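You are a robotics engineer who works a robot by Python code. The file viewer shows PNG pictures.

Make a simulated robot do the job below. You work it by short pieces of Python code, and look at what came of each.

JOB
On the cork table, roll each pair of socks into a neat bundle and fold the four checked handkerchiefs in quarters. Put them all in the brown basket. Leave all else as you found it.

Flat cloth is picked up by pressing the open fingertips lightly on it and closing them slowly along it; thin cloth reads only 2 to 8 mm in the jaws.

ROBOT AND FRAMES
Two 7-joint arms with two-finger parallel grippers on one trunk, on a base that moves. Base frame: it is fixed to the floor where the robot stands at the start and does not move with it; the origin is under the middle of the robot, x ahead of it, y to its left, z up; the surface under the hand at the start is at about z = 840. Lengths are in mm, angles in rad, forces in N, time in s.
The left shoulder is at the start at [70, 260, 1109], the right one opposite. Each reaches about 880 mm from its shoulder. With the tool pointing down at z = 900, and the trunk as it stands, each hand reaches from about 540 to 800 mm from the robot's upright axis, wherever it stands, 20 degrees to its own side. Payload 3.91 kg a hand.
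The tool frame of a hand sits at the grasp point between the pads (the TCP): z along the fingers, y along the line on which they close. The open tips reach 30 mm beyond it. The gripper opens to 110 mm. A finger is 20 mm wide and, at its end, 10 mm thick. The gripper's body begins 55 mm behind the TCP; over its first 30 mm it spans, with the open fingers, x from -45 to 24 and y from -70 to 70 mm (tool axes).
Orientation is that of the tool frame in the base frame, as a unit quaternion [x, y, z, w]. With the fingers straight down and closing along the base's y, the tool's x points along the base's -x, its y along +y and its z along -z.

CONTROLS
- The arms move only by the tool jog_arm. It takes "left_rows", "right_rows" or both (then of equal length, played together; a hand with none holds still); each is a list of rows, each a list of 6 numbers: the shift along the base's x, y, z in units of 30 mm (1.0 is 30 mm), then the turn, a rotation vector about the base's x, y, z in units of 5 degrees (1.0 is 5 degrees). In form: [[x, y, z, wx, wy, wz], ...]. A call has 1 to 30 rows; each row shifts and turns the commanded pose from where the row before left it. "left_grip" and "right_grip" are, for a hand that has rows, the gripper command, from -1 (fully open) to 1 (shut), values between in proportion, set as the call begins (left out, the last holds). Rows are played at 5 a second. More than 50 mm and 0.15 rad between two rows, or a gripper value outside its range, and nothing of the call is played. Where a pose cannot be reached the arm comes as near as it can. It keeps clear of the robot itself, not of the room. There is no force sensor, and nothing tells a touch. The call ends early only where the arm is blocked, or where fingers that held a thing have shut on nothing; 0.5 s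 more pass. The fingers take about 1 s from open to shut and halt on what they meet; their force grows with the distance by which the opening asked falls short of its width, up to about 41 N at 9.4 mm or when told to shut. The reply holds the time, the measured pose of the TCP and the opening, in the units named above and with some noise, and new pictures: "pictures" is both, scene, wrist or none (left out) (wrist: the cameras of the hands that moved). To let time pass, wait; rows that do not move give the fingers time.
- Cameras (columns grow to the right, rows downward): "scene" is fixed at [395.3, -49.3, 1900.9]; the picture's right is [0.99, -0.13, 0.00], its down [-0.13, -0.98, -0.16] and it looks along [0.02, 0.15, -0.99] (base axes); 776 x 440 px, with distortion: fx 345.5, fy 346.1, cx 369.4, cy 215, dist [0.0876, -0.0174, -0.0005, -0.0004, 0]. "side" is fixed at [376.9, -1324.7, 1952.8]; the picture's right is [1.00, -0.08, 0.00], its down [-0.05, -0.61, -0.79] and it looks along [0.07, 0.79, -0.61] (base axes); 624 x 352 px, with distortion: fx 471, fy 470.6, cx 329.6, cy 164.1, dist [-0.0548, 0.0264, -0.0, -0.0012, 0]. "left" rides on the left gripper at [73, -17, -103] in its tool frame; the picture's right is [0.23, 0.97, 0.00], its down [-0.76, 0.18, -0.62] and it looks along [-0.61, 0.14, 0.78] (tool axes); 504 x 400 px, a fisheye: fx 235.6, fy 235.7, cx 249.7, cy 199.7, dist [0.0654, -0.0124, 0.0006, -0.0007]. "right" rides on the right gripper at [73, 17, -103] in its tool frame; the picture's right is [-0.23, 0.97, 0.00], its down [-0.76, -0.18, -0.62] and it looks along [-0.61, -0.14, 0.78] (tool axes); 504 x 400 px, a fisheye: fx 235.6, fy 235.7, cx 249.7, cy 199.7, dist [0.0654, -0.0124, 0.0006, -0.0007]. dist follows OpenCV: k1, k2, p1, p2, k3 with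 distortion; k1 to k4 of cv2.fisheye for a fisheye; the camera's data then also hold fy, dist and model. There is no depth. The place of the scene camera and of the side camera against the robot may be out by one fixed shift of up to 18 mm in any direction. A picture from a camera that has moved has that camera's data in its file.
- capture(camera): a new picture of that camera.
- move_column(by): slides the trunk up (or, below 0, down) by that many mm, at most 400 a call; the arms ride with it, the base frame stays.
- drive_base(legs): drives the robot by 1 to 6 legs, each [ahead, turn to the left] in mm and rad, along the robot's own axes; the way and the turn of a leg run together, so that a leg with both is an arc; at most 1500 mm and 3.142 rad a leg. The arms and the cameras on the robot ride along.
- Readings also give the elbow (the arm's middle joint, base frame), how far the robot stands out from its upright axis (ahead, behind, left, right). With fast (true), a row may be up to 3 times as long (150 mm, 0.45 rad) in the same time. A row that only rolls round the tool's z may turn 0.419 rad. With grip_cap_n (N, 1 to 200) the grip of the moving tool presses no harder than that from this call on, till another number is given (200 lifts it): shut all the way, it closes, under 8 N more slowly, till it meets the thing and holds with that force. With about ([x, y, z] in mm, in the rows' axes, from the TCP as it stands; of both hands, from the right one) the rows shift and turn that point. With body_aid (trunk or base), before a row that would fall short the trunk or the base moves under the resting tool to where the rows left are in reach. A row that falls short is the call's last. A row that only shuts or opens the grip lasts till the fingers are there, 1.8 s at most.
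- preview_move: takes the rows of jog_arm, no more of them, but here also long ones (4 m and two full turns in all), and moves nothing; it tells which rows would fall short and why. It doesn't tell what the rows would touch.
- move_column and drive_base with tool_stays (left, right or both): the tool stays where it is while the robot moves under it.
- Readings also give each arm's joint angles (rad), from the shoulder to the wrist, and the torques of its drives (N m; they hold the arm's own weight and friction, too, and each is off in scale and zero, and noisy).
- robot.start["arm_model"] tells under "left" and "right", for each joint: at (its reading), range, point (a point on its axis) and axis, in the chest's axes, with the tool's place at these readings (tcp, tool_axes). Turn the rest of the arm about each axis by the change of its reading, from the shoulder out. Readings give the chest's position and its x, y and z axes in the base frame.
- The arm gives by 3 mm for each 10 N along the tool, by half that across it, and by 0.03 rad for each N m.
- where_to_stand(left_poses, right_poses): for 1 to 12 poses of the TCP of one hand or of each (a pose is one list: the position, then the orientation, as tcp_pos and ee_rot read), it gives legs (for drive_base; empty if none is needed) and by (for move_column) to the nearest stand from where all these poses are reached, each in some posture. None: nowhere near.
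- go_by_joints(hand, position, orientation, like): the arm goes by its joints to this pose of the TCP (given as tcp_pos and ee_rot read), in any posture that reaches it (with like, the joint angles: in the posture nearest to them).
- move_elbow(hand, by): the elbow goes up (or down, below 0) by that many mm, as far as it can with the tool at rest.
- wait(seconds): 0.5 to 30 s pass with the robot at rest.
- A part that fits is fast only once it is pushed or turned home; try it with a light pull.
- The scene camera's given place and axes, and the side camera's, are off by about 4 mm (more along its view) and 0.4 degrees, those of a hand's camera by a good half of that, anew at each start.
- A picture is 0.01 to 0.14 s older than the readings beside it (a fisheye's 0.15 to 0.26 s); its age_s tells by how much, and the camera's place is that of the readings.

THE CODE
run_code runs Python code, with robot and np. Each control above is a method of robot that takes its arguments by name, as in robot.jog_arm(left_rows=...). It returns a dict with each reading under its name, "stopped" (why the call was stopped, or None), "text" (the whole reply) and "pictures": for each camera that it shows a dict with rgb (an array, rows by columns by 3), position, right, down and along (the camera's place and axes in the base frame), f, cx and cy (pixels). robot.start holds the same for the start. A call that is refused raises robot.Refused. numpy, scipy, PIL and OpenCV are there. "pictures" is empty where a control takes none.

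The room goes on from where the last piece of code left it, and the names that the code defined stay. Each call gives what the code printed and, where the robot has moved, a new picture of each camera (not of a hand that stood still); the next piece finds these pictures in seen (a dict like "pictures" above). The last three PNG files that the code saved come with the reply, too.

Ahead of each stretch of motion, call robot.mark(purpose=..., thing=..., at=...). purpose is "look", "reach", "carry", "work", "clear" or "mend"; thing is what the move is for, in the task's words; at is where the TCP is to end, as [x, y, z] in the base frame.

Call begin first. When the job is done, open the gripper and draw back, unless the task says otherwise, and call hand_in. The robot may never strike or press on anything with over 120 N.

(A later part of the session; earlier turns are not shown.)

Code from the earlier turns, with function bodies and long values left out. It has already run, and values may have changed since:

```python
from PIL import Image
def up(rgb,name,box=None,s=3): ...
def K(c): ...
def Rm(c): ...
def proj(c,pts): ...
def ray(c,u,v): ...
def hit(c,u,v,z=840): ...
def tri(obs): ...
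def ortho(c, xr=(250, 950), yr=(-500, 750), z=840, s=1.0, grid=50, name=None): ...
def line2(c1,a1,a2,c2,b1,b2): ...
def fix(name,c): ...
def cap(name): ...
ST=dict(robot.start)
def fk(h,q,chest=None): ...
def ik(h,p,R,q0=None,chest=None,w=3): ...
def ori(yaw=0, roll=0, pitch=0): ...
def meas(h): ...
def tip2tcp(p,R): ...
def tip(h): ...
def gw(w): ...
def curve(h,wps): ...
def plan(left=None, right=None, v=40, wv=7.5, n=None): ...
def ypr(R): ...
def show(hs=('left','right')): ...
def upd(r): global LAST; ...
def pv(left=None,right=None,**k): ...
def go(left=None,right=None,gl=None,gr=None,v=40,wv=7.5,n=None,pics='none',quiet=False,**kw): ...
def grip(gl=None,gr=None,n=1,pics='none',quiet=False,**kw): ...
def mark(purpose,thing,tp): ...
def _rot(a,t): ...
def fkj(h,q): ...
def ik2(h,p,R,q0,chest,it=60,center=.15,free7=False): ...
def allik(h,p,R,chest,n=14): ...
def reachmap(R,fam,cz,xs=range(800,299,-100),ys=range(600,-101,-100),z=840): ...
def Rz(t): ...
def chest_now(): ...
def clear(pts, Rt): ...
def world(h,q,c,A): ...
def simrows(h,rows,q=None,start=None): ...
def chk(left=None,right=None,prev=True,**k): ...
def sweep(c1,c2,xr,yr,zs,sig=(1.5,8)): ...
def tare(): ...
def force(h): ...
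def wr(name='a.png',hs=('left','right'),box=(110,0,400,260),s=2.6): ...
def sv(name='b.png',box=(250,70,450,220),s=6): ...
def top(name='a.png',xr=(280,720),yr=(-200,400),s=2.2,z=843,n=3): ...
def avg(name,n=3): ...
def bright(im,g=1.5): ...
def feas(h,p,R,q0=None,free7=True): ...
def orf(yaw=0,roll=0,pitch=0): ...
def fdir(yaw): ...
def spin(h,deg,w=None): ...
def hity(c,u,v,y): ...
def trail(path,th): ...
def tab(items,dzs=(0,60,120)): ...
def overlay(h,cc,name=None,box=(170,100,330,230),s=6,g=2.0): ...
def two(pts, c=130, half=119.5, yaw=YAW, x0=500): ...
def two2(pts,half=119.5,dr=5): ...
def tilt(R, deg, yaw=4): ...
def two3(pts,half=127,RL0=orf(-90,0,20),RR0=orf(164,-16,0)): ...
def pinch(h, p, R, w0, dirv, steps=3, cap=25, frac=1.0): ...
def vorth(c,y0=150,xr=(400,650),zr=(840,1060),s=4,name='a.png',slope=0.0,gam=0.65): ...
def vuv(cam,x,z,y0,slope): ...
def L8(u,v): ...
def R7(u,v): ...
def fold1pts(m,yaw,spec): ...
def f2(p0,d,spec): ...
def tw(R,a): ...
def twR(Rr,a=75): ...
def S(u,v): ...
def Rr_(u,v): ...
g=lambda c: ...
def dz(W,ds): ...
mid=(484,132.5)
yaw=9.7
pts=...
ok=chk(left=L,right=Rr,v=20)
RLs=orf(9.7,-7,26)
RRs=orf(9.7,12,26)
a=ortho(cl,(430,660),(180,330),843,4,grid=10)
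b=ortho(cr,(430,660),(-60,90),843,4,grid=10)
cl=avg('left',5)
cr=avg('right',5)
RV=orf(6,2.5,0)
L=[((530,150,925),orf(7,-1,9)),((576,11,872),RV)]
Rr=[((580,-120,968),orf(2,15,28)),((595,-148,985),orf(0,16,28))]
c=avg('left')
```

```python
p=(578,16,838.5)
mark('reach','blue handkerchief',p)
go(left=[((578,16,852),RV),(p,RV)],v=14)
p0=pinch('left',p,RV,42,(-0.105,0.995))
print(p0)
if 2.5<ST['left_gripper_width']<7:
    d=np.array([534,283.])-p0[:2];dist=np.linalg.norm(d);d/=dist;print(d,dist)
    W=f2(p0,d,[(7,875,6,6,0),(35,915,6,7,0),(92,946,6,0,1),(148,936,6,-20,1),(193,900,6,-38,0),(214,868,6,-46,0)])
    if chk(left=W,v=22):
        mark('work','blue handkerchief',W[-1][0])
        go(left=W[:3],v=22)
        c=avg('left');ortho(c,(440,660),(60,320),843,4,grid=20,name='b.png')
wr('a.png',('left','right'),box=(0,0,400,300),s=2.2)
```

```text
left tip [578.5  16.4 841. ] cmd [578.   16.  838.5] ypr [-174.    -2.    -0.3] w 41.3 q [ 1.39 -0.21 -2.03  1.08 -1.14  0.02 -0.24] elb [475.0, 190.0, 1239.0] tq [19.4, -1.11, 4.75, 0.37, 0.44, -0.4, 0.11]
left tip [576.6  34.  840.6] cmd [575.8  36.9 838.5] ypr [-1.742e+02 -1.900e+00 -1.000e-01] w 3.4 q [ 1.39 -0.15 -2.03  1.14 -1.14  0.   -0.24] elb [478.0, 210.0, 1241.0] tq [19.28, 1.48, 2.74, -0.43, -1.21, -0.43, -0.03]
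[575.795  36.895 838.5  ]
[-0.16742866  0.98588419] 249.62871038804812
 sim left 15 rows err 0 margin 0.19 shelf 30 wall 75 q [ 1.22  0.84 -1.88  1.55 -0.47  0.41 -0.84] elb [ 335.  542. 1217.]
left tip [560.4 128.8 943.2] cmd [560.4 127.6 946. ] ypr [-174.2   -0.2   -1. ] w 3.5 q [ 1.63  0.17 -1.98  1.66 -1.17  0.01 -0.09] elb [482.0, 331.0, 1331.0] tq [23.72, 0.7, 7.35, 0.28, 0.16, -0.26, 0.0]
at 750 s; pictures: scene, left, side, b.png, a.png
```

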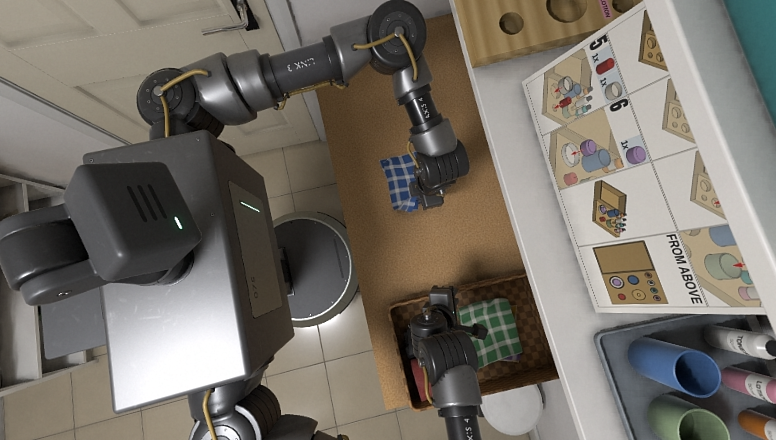

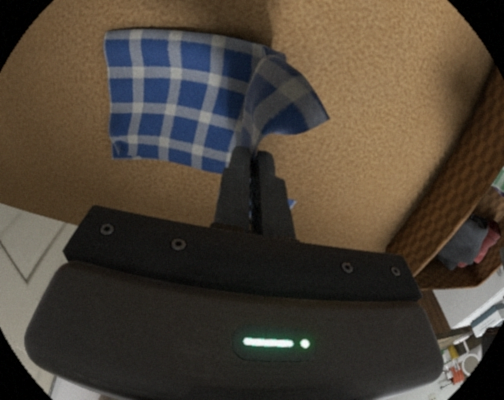

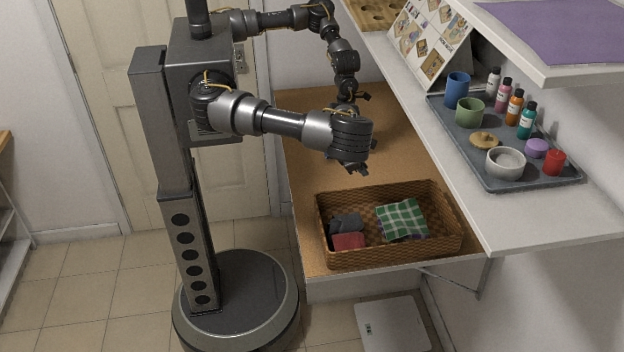

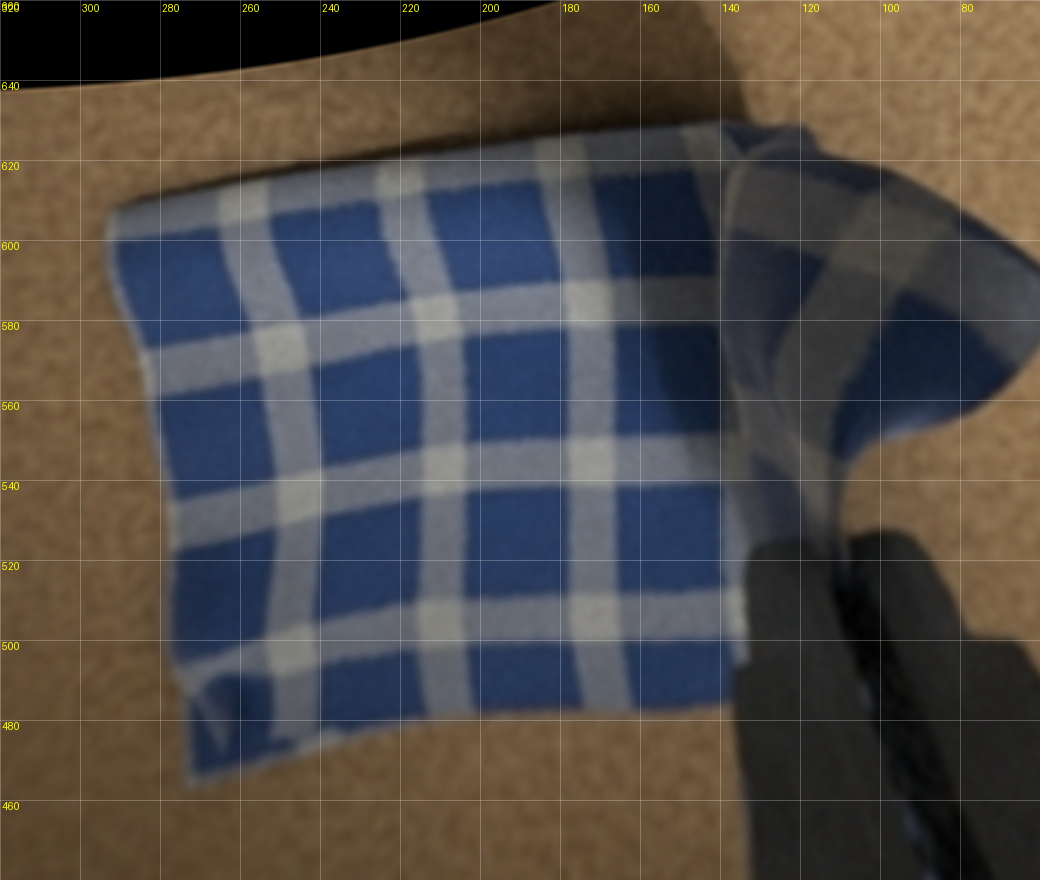

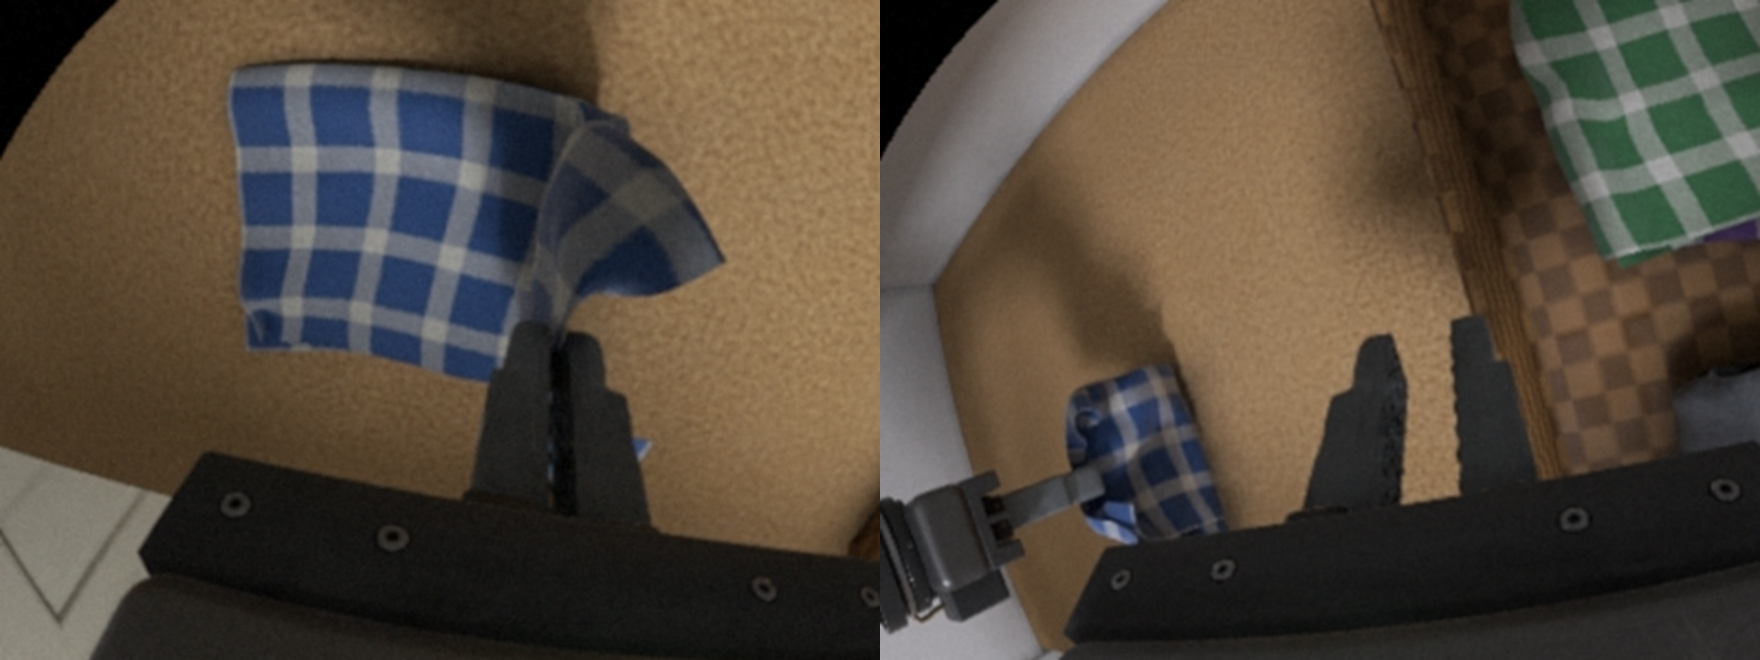

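```python
W2=f2(p0,d,[(148,936,6,-20,1),(193,900,6,-38,0),(213,868,6,-46,0)])
go(left=W2,v=20)
cc=top('b.png',(440,680),(40,330),4,z=848)
wr('c.png',('left','right'),box=(0,0,400,300),s=2.2)
```

```text
left tip [540.2 247.9 865.4] cmd [540.1 246.9 868. ] ypr [-173.9   45.8    0.2] w 3.4 q [ 1.24  0.83 -1.92  1.55 -0.45  0.41 -0.82] elb [338.0, 542.0, 1219.0] tq [19.34, 3.19, 7.61, 2.2, 1.1, 0.32, 0.04]
at 755 s; pictures: scene, left, side, b.png, c.png
```

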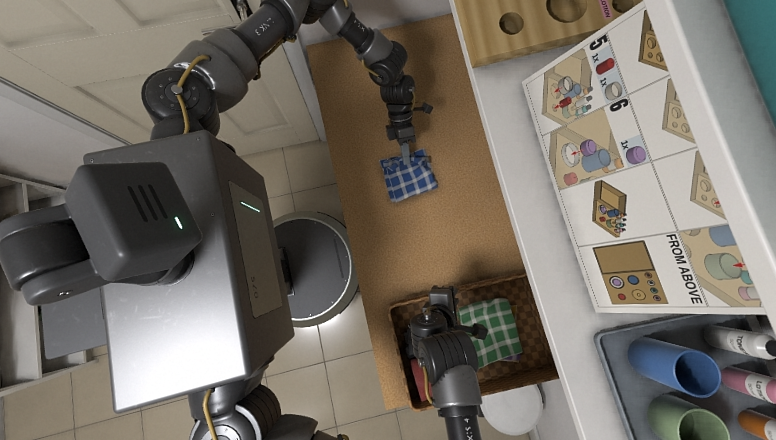

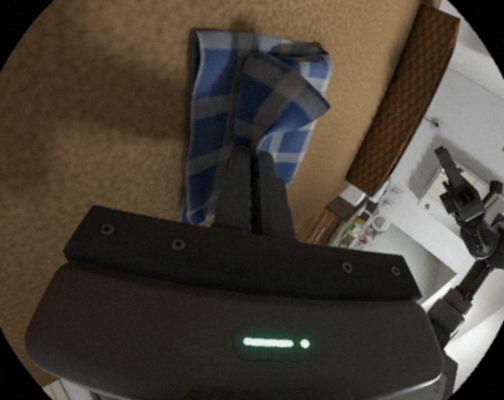

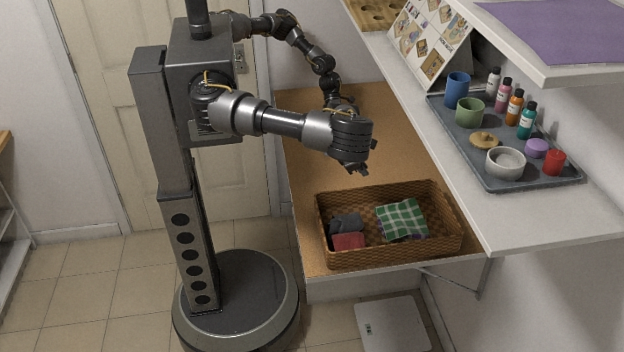

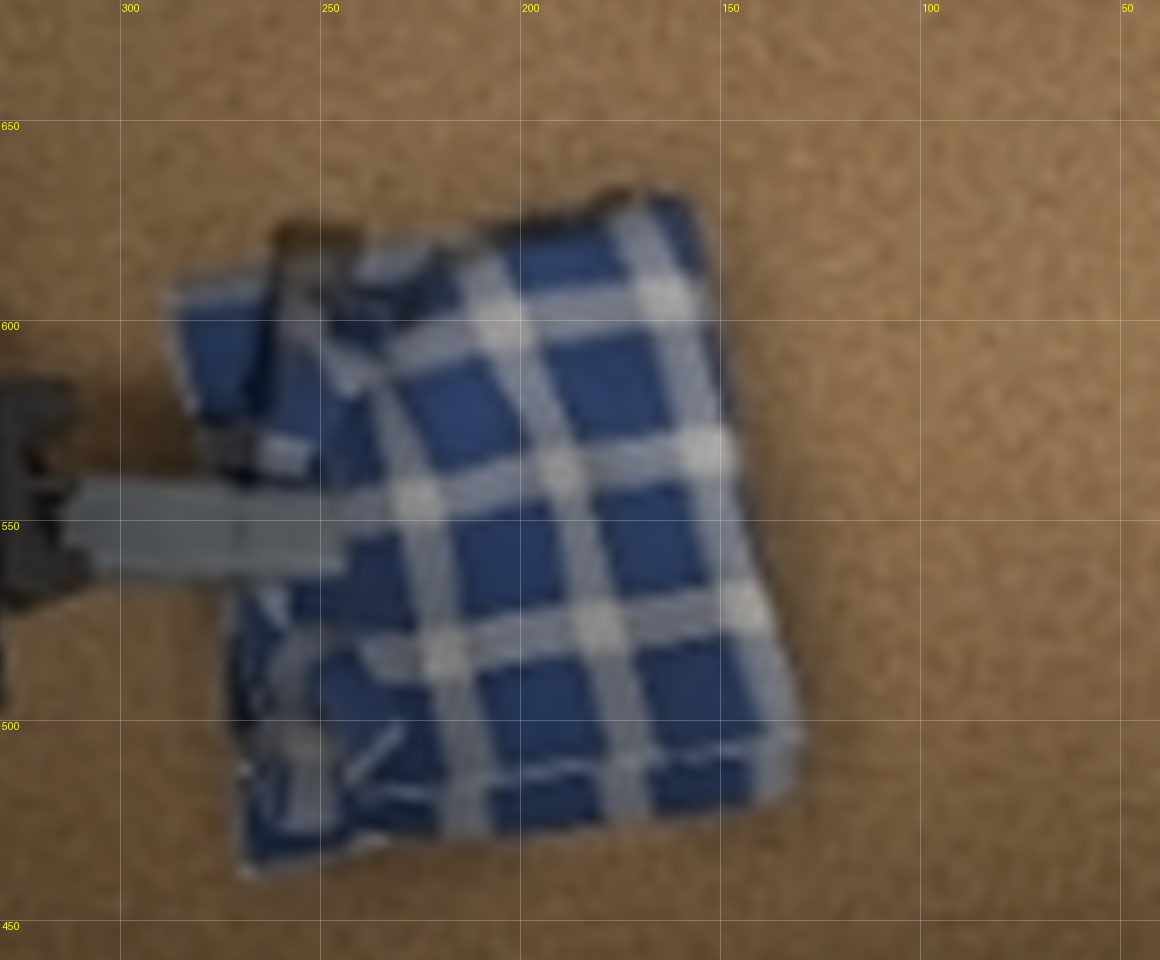

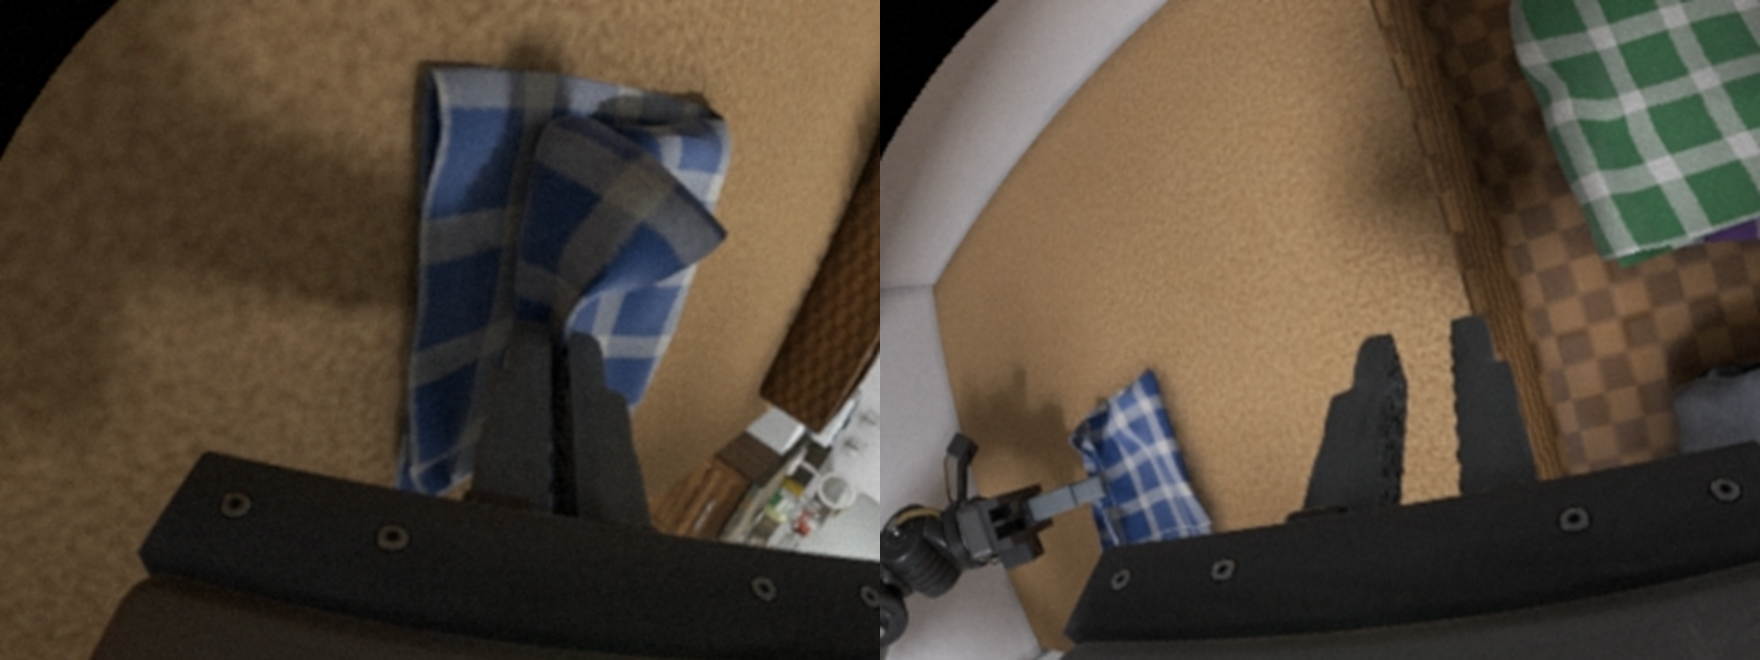

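```python
RS=orf(6,-48,0);q=np.array([540,243,861.])
go(left=[(q,RS)],v=12,quiet=True)
mark('clear','blue handkerchief',q+[-39,59,7])
grip(gl=20,quiet=True)
go(left=[(q+[-19,11,6],RS),(q+[-34,31,7],RS),(q+[-41,59,7],RS)],v=14)
cc=top('b.png',(440,680),(40,330),4,z=848,n=5)
c=avg('left',5);up(g(c),'a.png',(210,0,390,200),5.5)
c2=avg('right',5);up(c2['rgb'],'c.png',(70,140,190,260),8)
```

```text
left tip [498.9 303.  865.4] cmd [499. 302. 868.] ypr [-173.8   48.3    0.4] w 20.3 q [ 1.21  0.98 -1.93  1.58 -0.44  0.5  -0.93] elb [293.0, 575.0, 1225.0] tq [17.9, 5.01, 7.0, 2.23, 0.93, 0.55, 0.01]
at 762 s; pictures: scene, left, side, b.png, a.png, c.png
```

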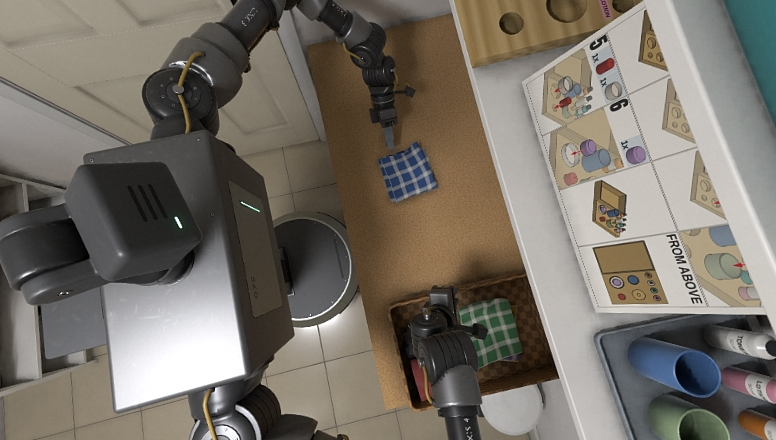

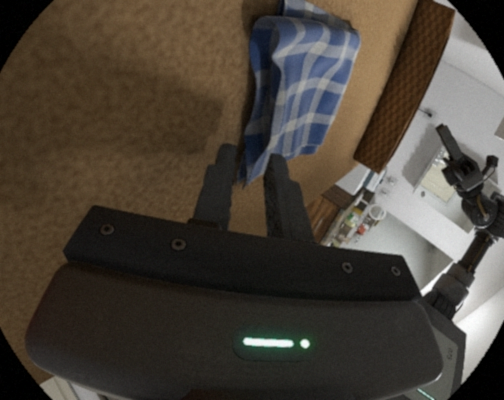

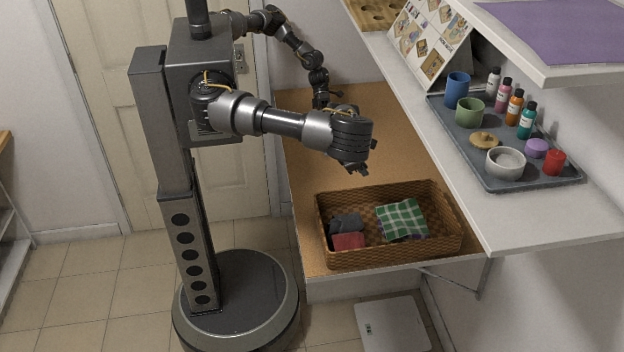

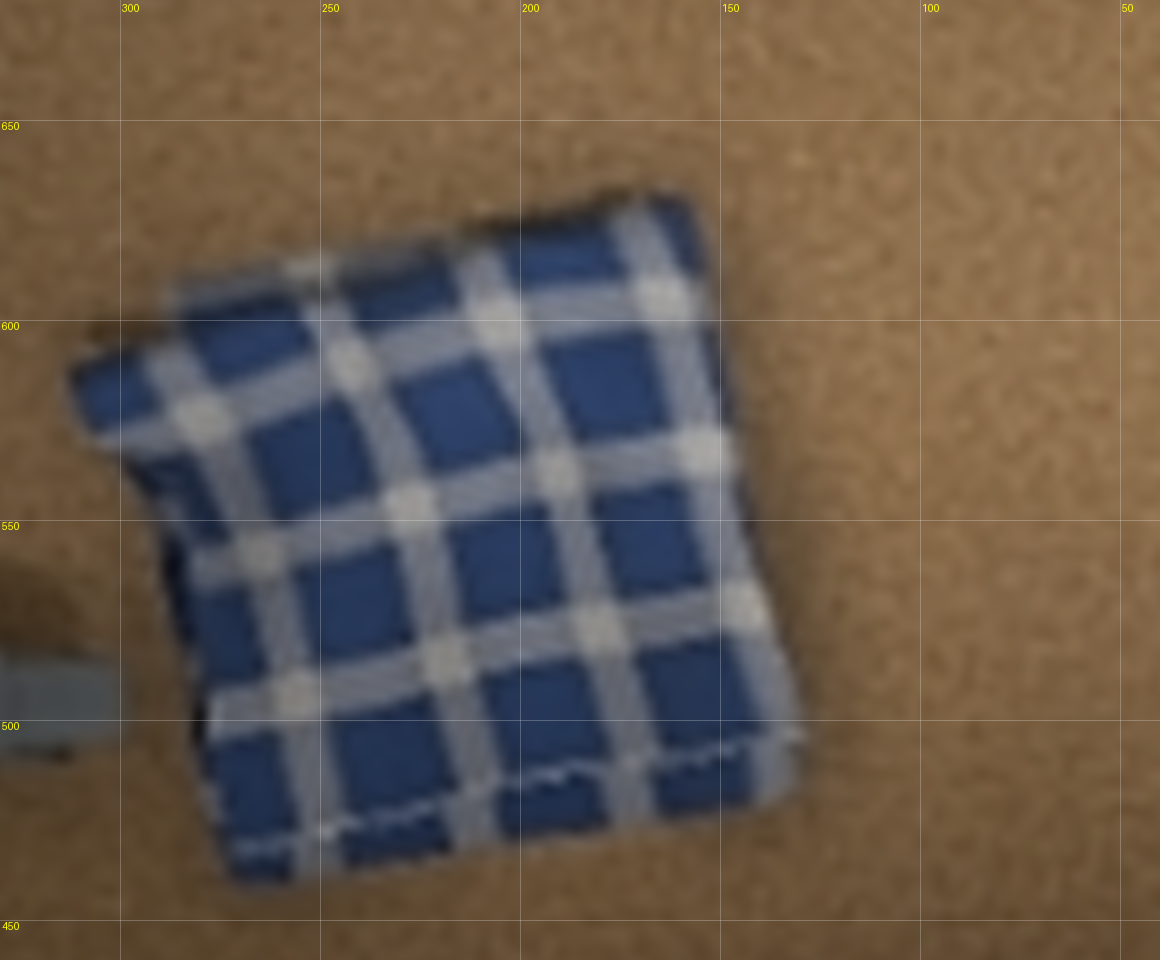

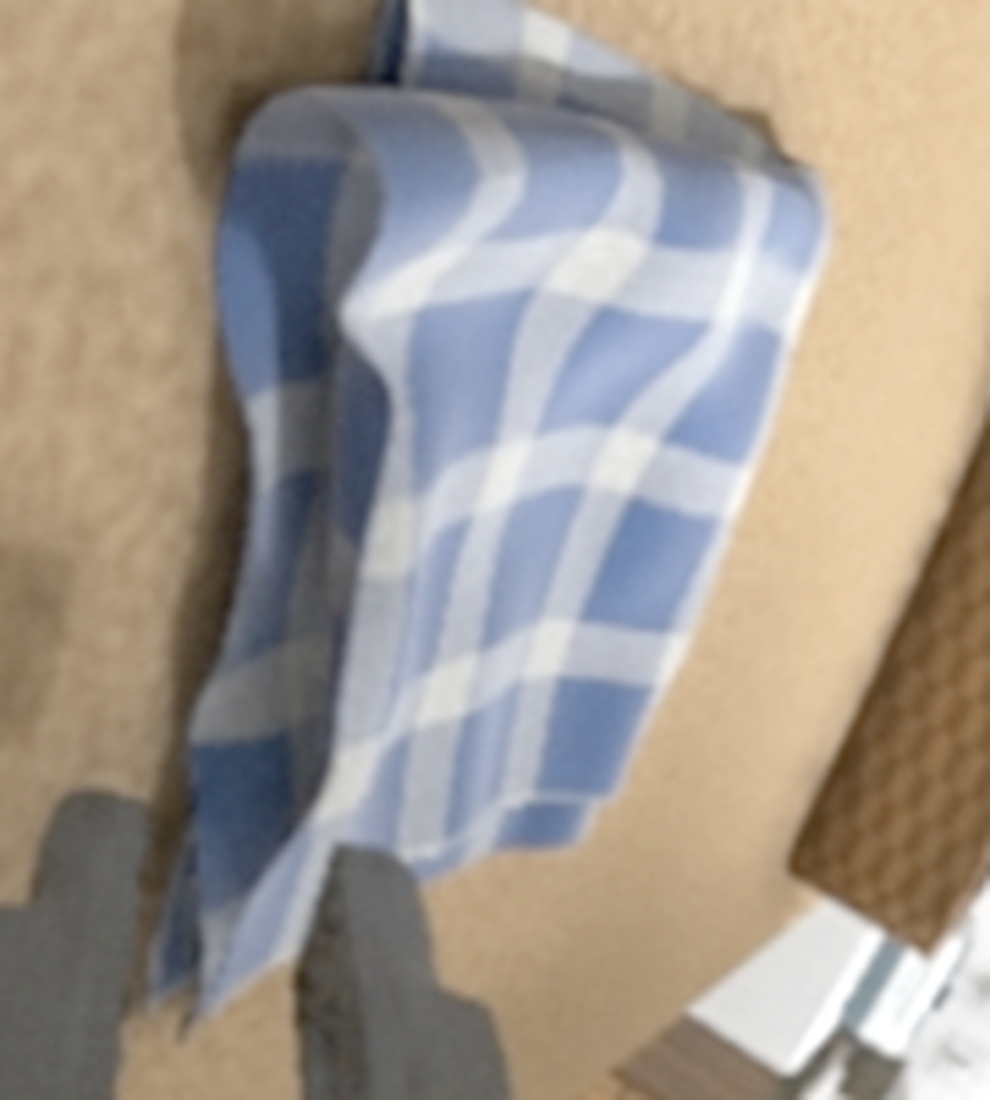

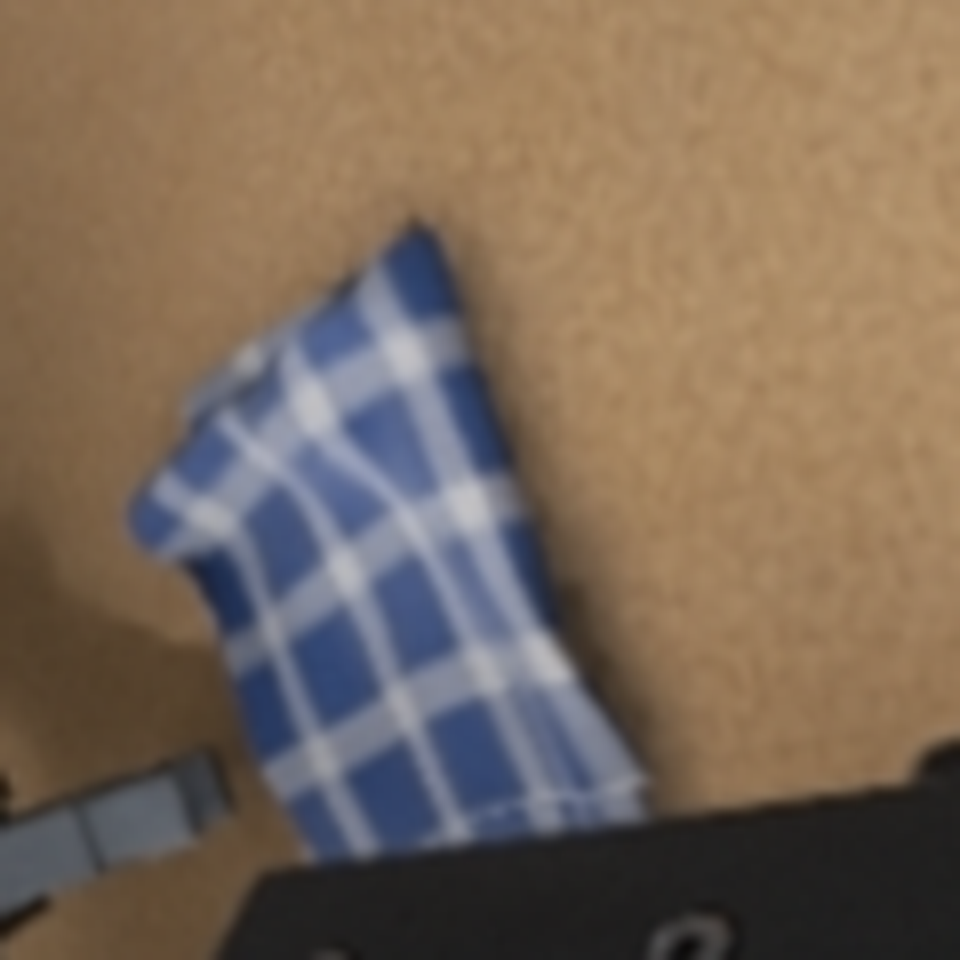

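```python
RP=orf(11,3,23)
Rr=[((575,30,955),orf(6,9,25)),((555,165,890),RP)]
if chk(right=Rr,v=32):
    mark('reach','blue handkerchief',(555,165,890))
    go(right=Rr,gr=50,v=32)
c=avg('right');ortho(c,(450,660),(80,330),846,4.2,grid=20,name='a.png')
```

```text
sim right 12 rows err 0 margin 0.07 shelf 53 wall 463 q [ 1.46 -0.33 -2.03  1.34 -1.1  -0.41  0.04] elb [ 492.  -76. 1268.]
right tip [553.5 164.5 890.7] cmd [555. 165. 890.] ypr [-168.7   -3.2  -22.9] w 50.0 q [ 1.43 -0.31 -1.98  1.34 -1.13 -0.45  0.01] elb [493.0, -82.0, 1260.0] tq [16.49, -0.28, 3.03, -0.31, -0.13, -0.21, 0.11]
at 765 s; pictures: scene, right, side, a.png
```

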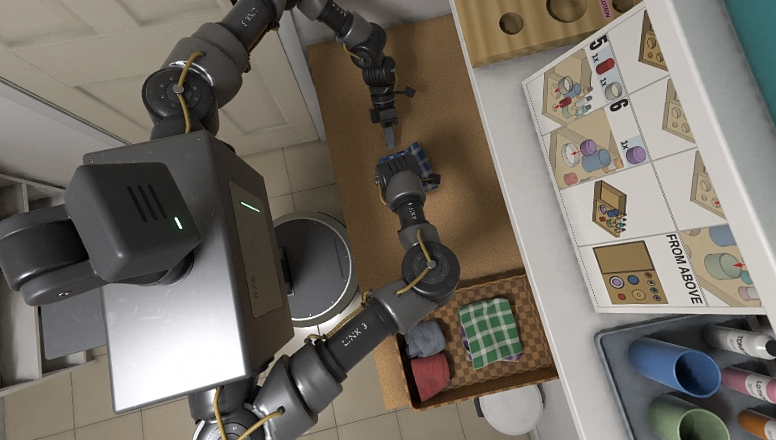

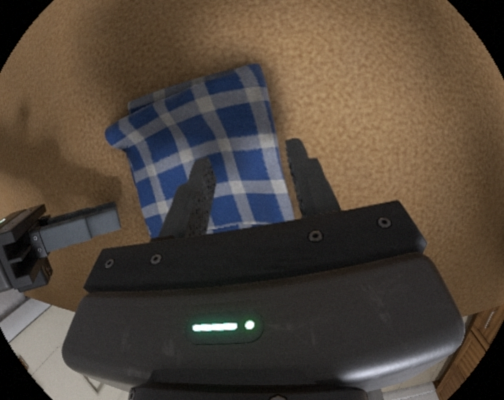

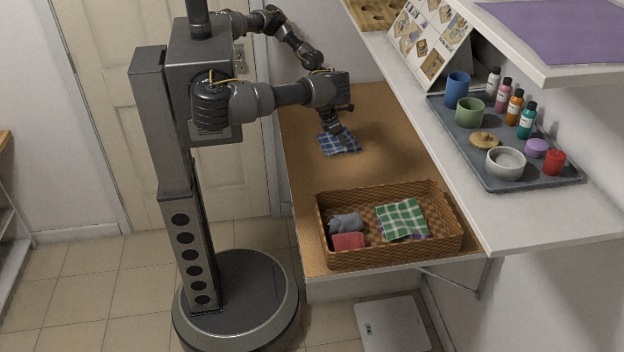

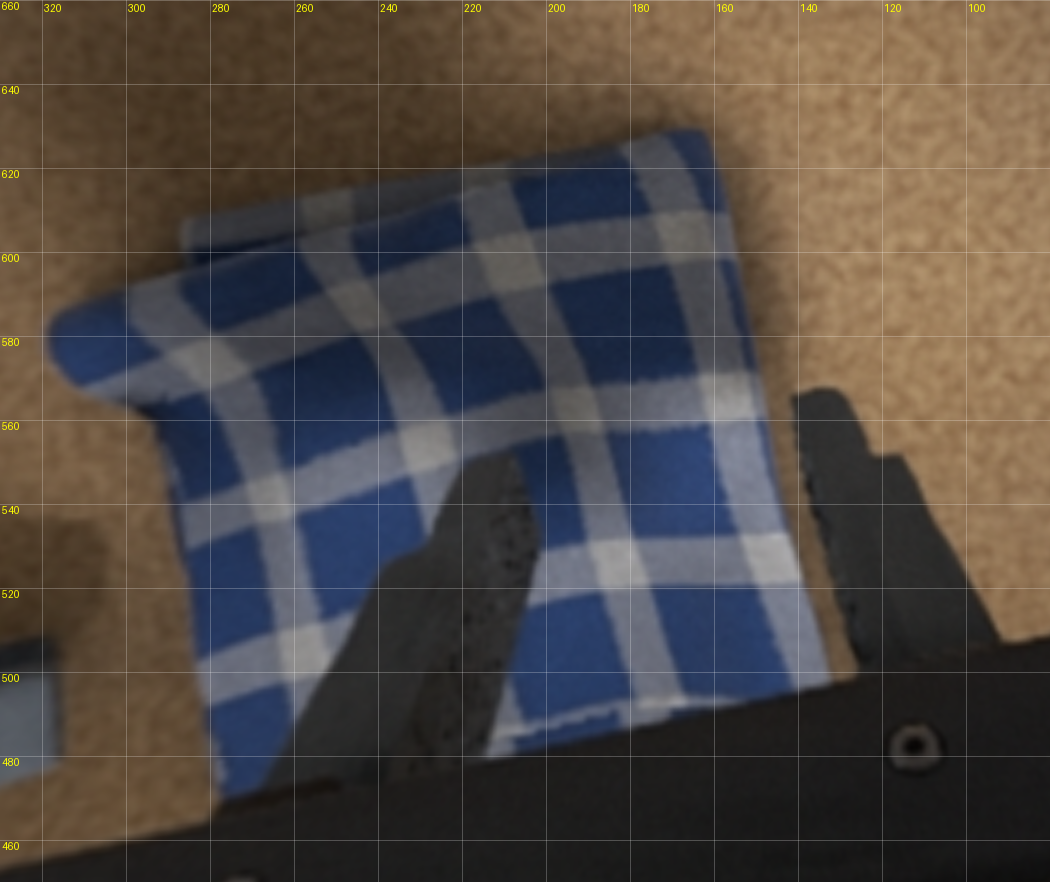

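```python
p=(554,166,843.5)
mark('reach','blue handkerchief',p)
go(right=[((554,165.5,862),RP),(p,RP)],v=14)
q=pinch('right',p,RP,50,(-0.19,0.982),steps=4,frac=0.92,cap=200)
wr('a.png',('left','right'),box=(90,0,400,260))
```

```text
right tip [552.4 165.6 845.2] cmd [554.  166.  843.5] ypr [-168.8   -3.   -23. ] w 49.8 q [ 1.31 -0.31 -1.99  1.23 -1.08 -0.52 -0.11] elb [483.0, -83.0, 1217.0] tq [15.81, -1.76, 2.46, 0.04, -0.18, 0.01, 0.11]
right tip [547.3 188.  845.9] cmd [549.6 188.6 843.5] ypr [-168.8   -2.8  -23.1] w 4.2 q [ 1.28 -0.37 -1.96  1.13 -1.1  -0.52 -0.15] elb [469.0, -64.0, 1211.0] tq [14.64, -2.31, 2.27, 0.21, 0.2, 0.01, -0.01]
at 770 s; pictures: scene, right, side, a.png
```

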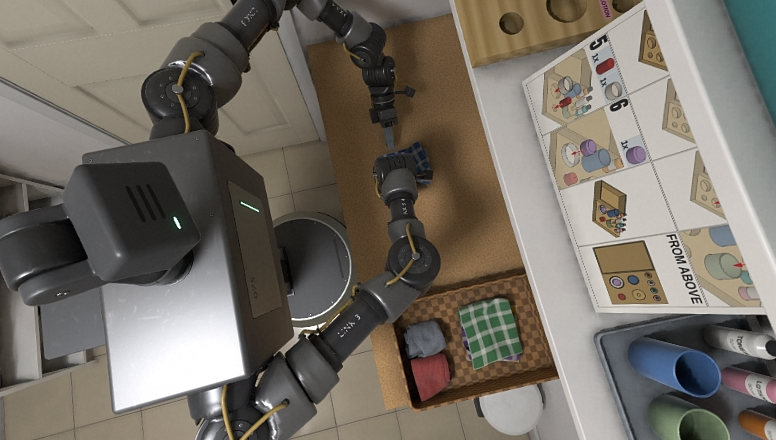

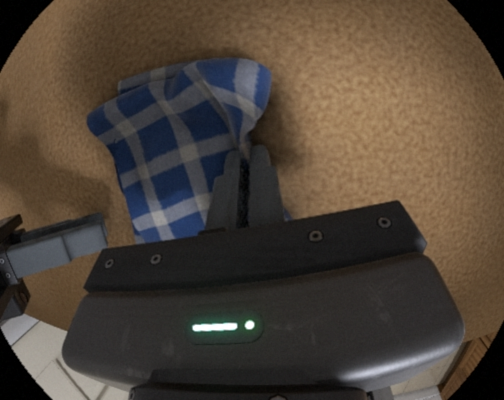

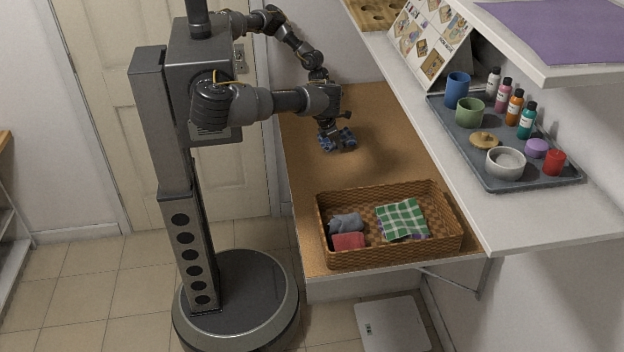

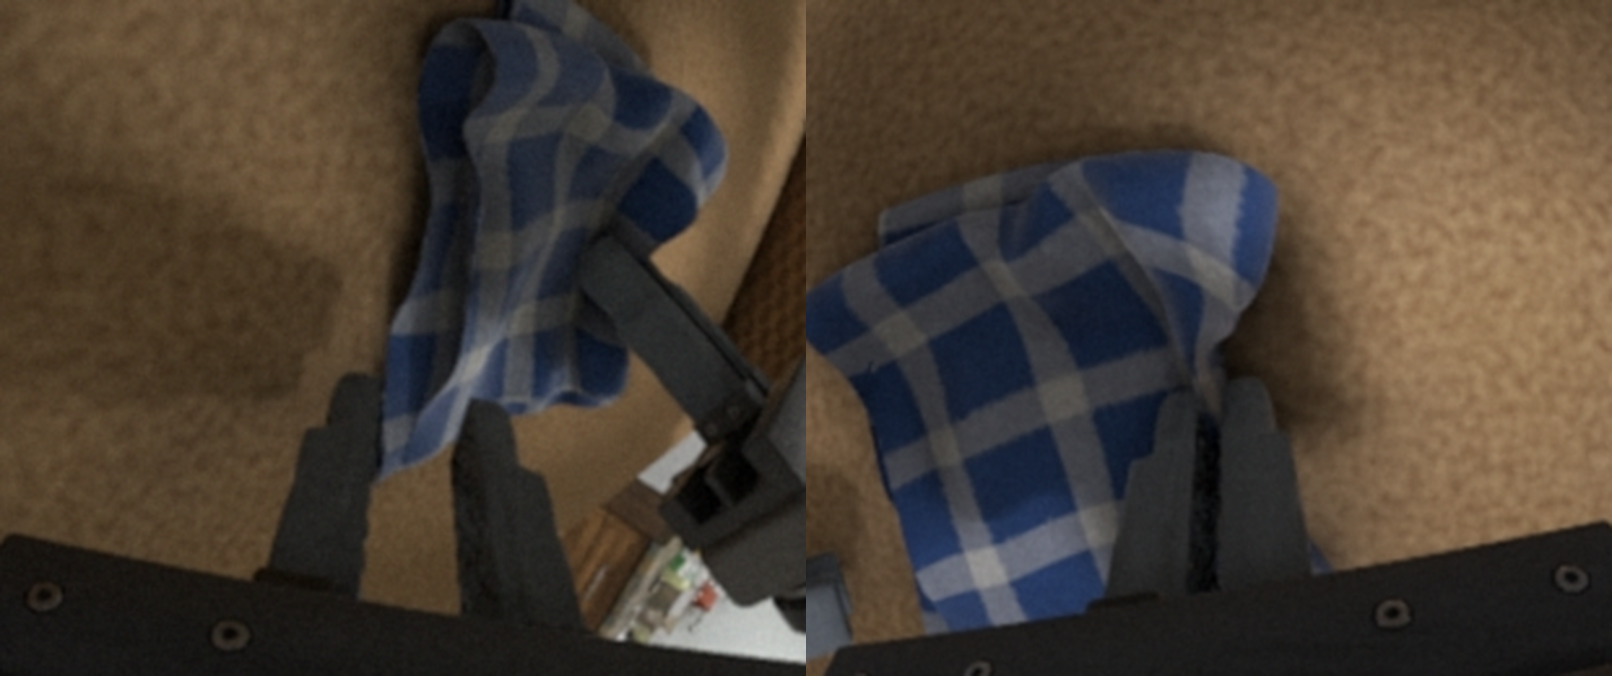

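```python
mark('carry','blue handkerchief',(700,-315,900))
go(right=[((549,191,862),RP),((548,197,890),RP)],v=11)
c=avg('left',5);up(g(c),'b.png',(220,0,440,220),5)
c2=avg('right',5);up(g(c2),'a.png',(90,30,320,260),4.5)
```

```text
right tip [546.6 197.  890.7] cmd [548. 197. 890.] ypr [-168.8   -2.8  -23. ] w 2.9 q [ 1.35 -0.38 -1.88  1.19 -1.2  -0.5  -0.09] elb [475.0, -59.0, 1238.0] tq [16.0, -1.58, 2.58, -0.36, -0.11, -0.09, -0.08]
at 772 s; pictures: scene, right, side, b.png, a.png
```

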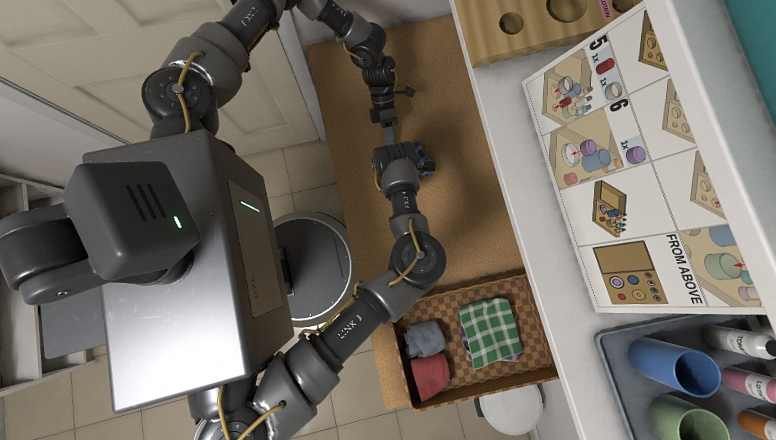

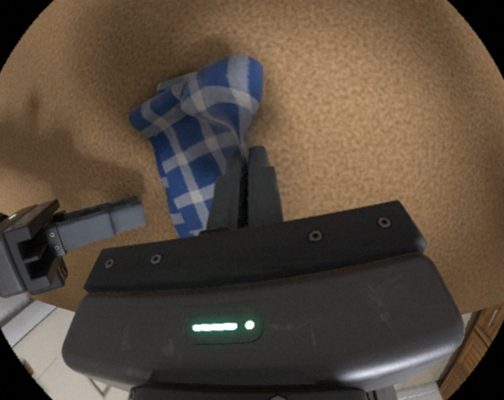

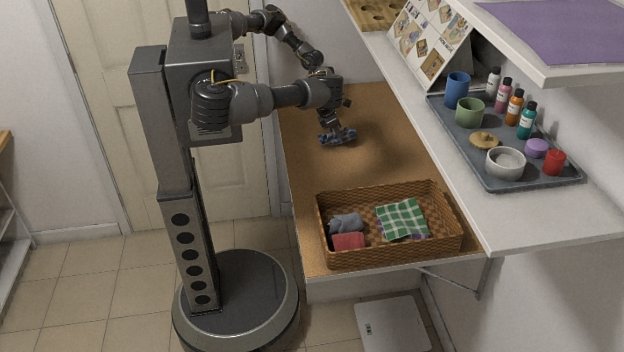

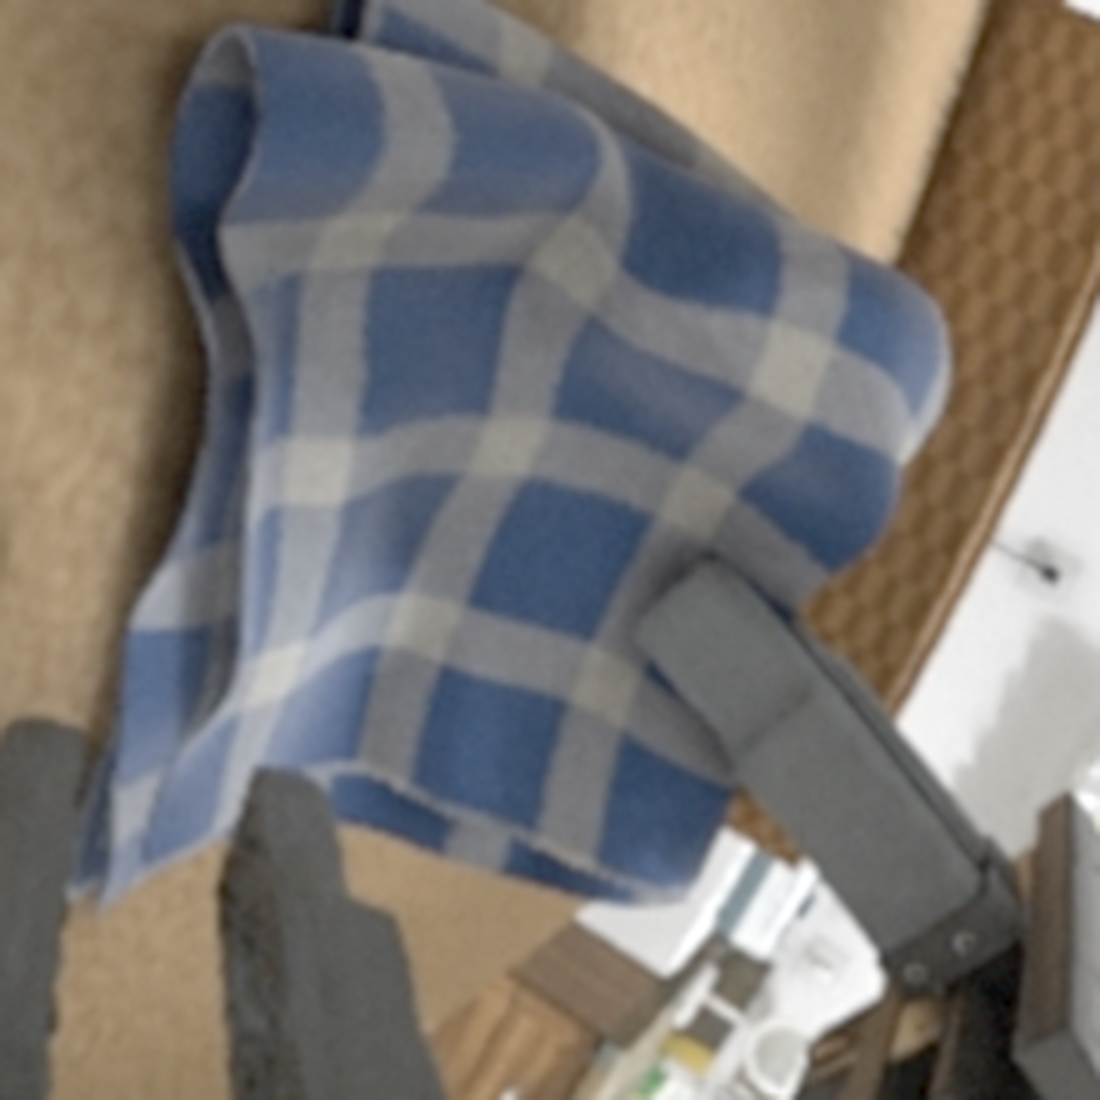

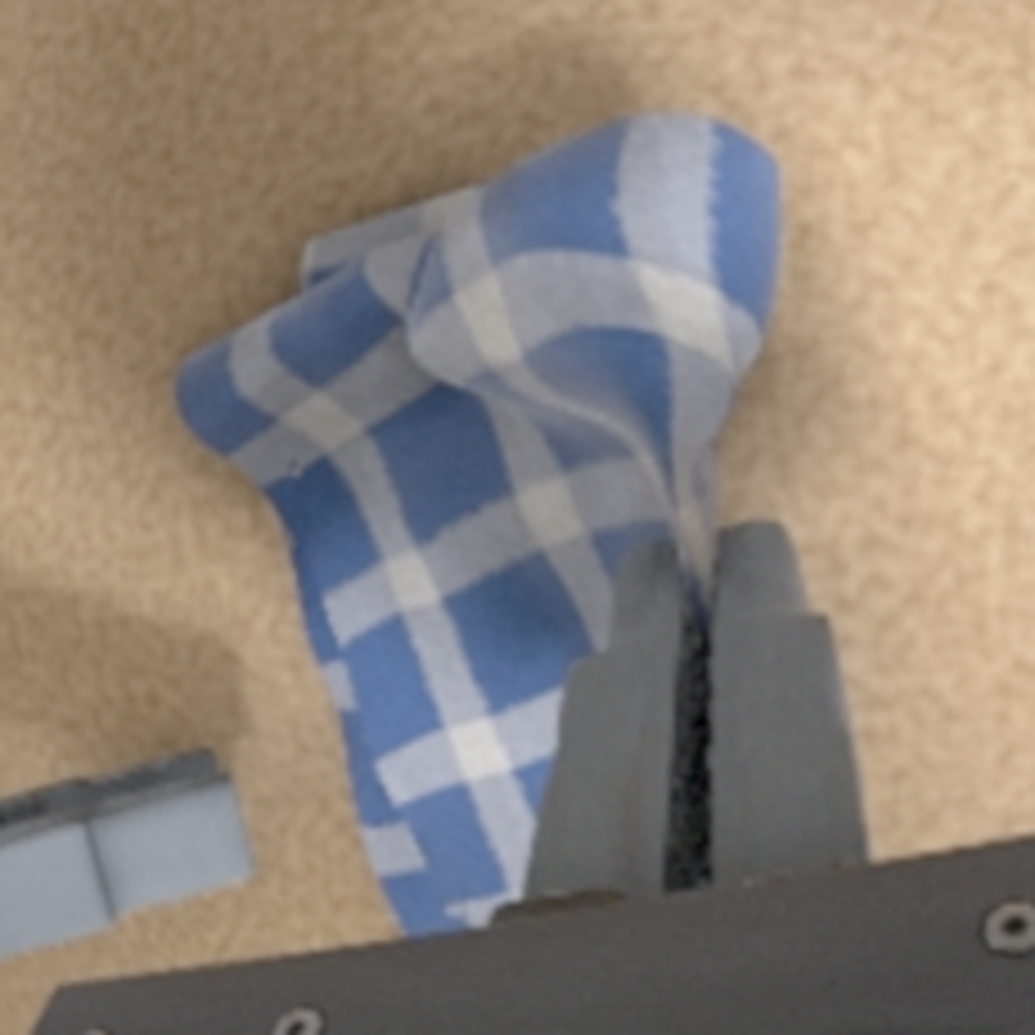

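```python
Rr=[((546,207,925),RP),((546,211,962),orf(10,3,25)),((550,200,1002),orf(9,3,27))]
print(chk(right=Rr,v=15))
go(right=Rr,v=15)
c=avg('left',3);up(g(c),'b.png',(220,0,504,300),3.6)
sv('a.png',(290,80,400,170),10)
```

```text
sim right 9 rows err 9 margin 0.00 shelf 88 wall 421 q [ 1.58 -0.39 -1.76  1.36 -1.4  -0.43  0.15] elb [ 482.  -54. 1317.]
True
right tip [ 548.1  200.1 1002.9] cmd [ 550.  200. 1002.] ypr [-170.6   -2.9  -26.8] w 2.9 q [ 1.63 -0.4  -1.82  1.39 -1.34 -0.37  0.18] elb [480.0, -51.0, 1332.0] tq [15.09, 1.69, 2.73, -1.7, -0.4, -0.19, 0.02]
at 775 s; pictures: scene, right, side, b.png, a.png
```

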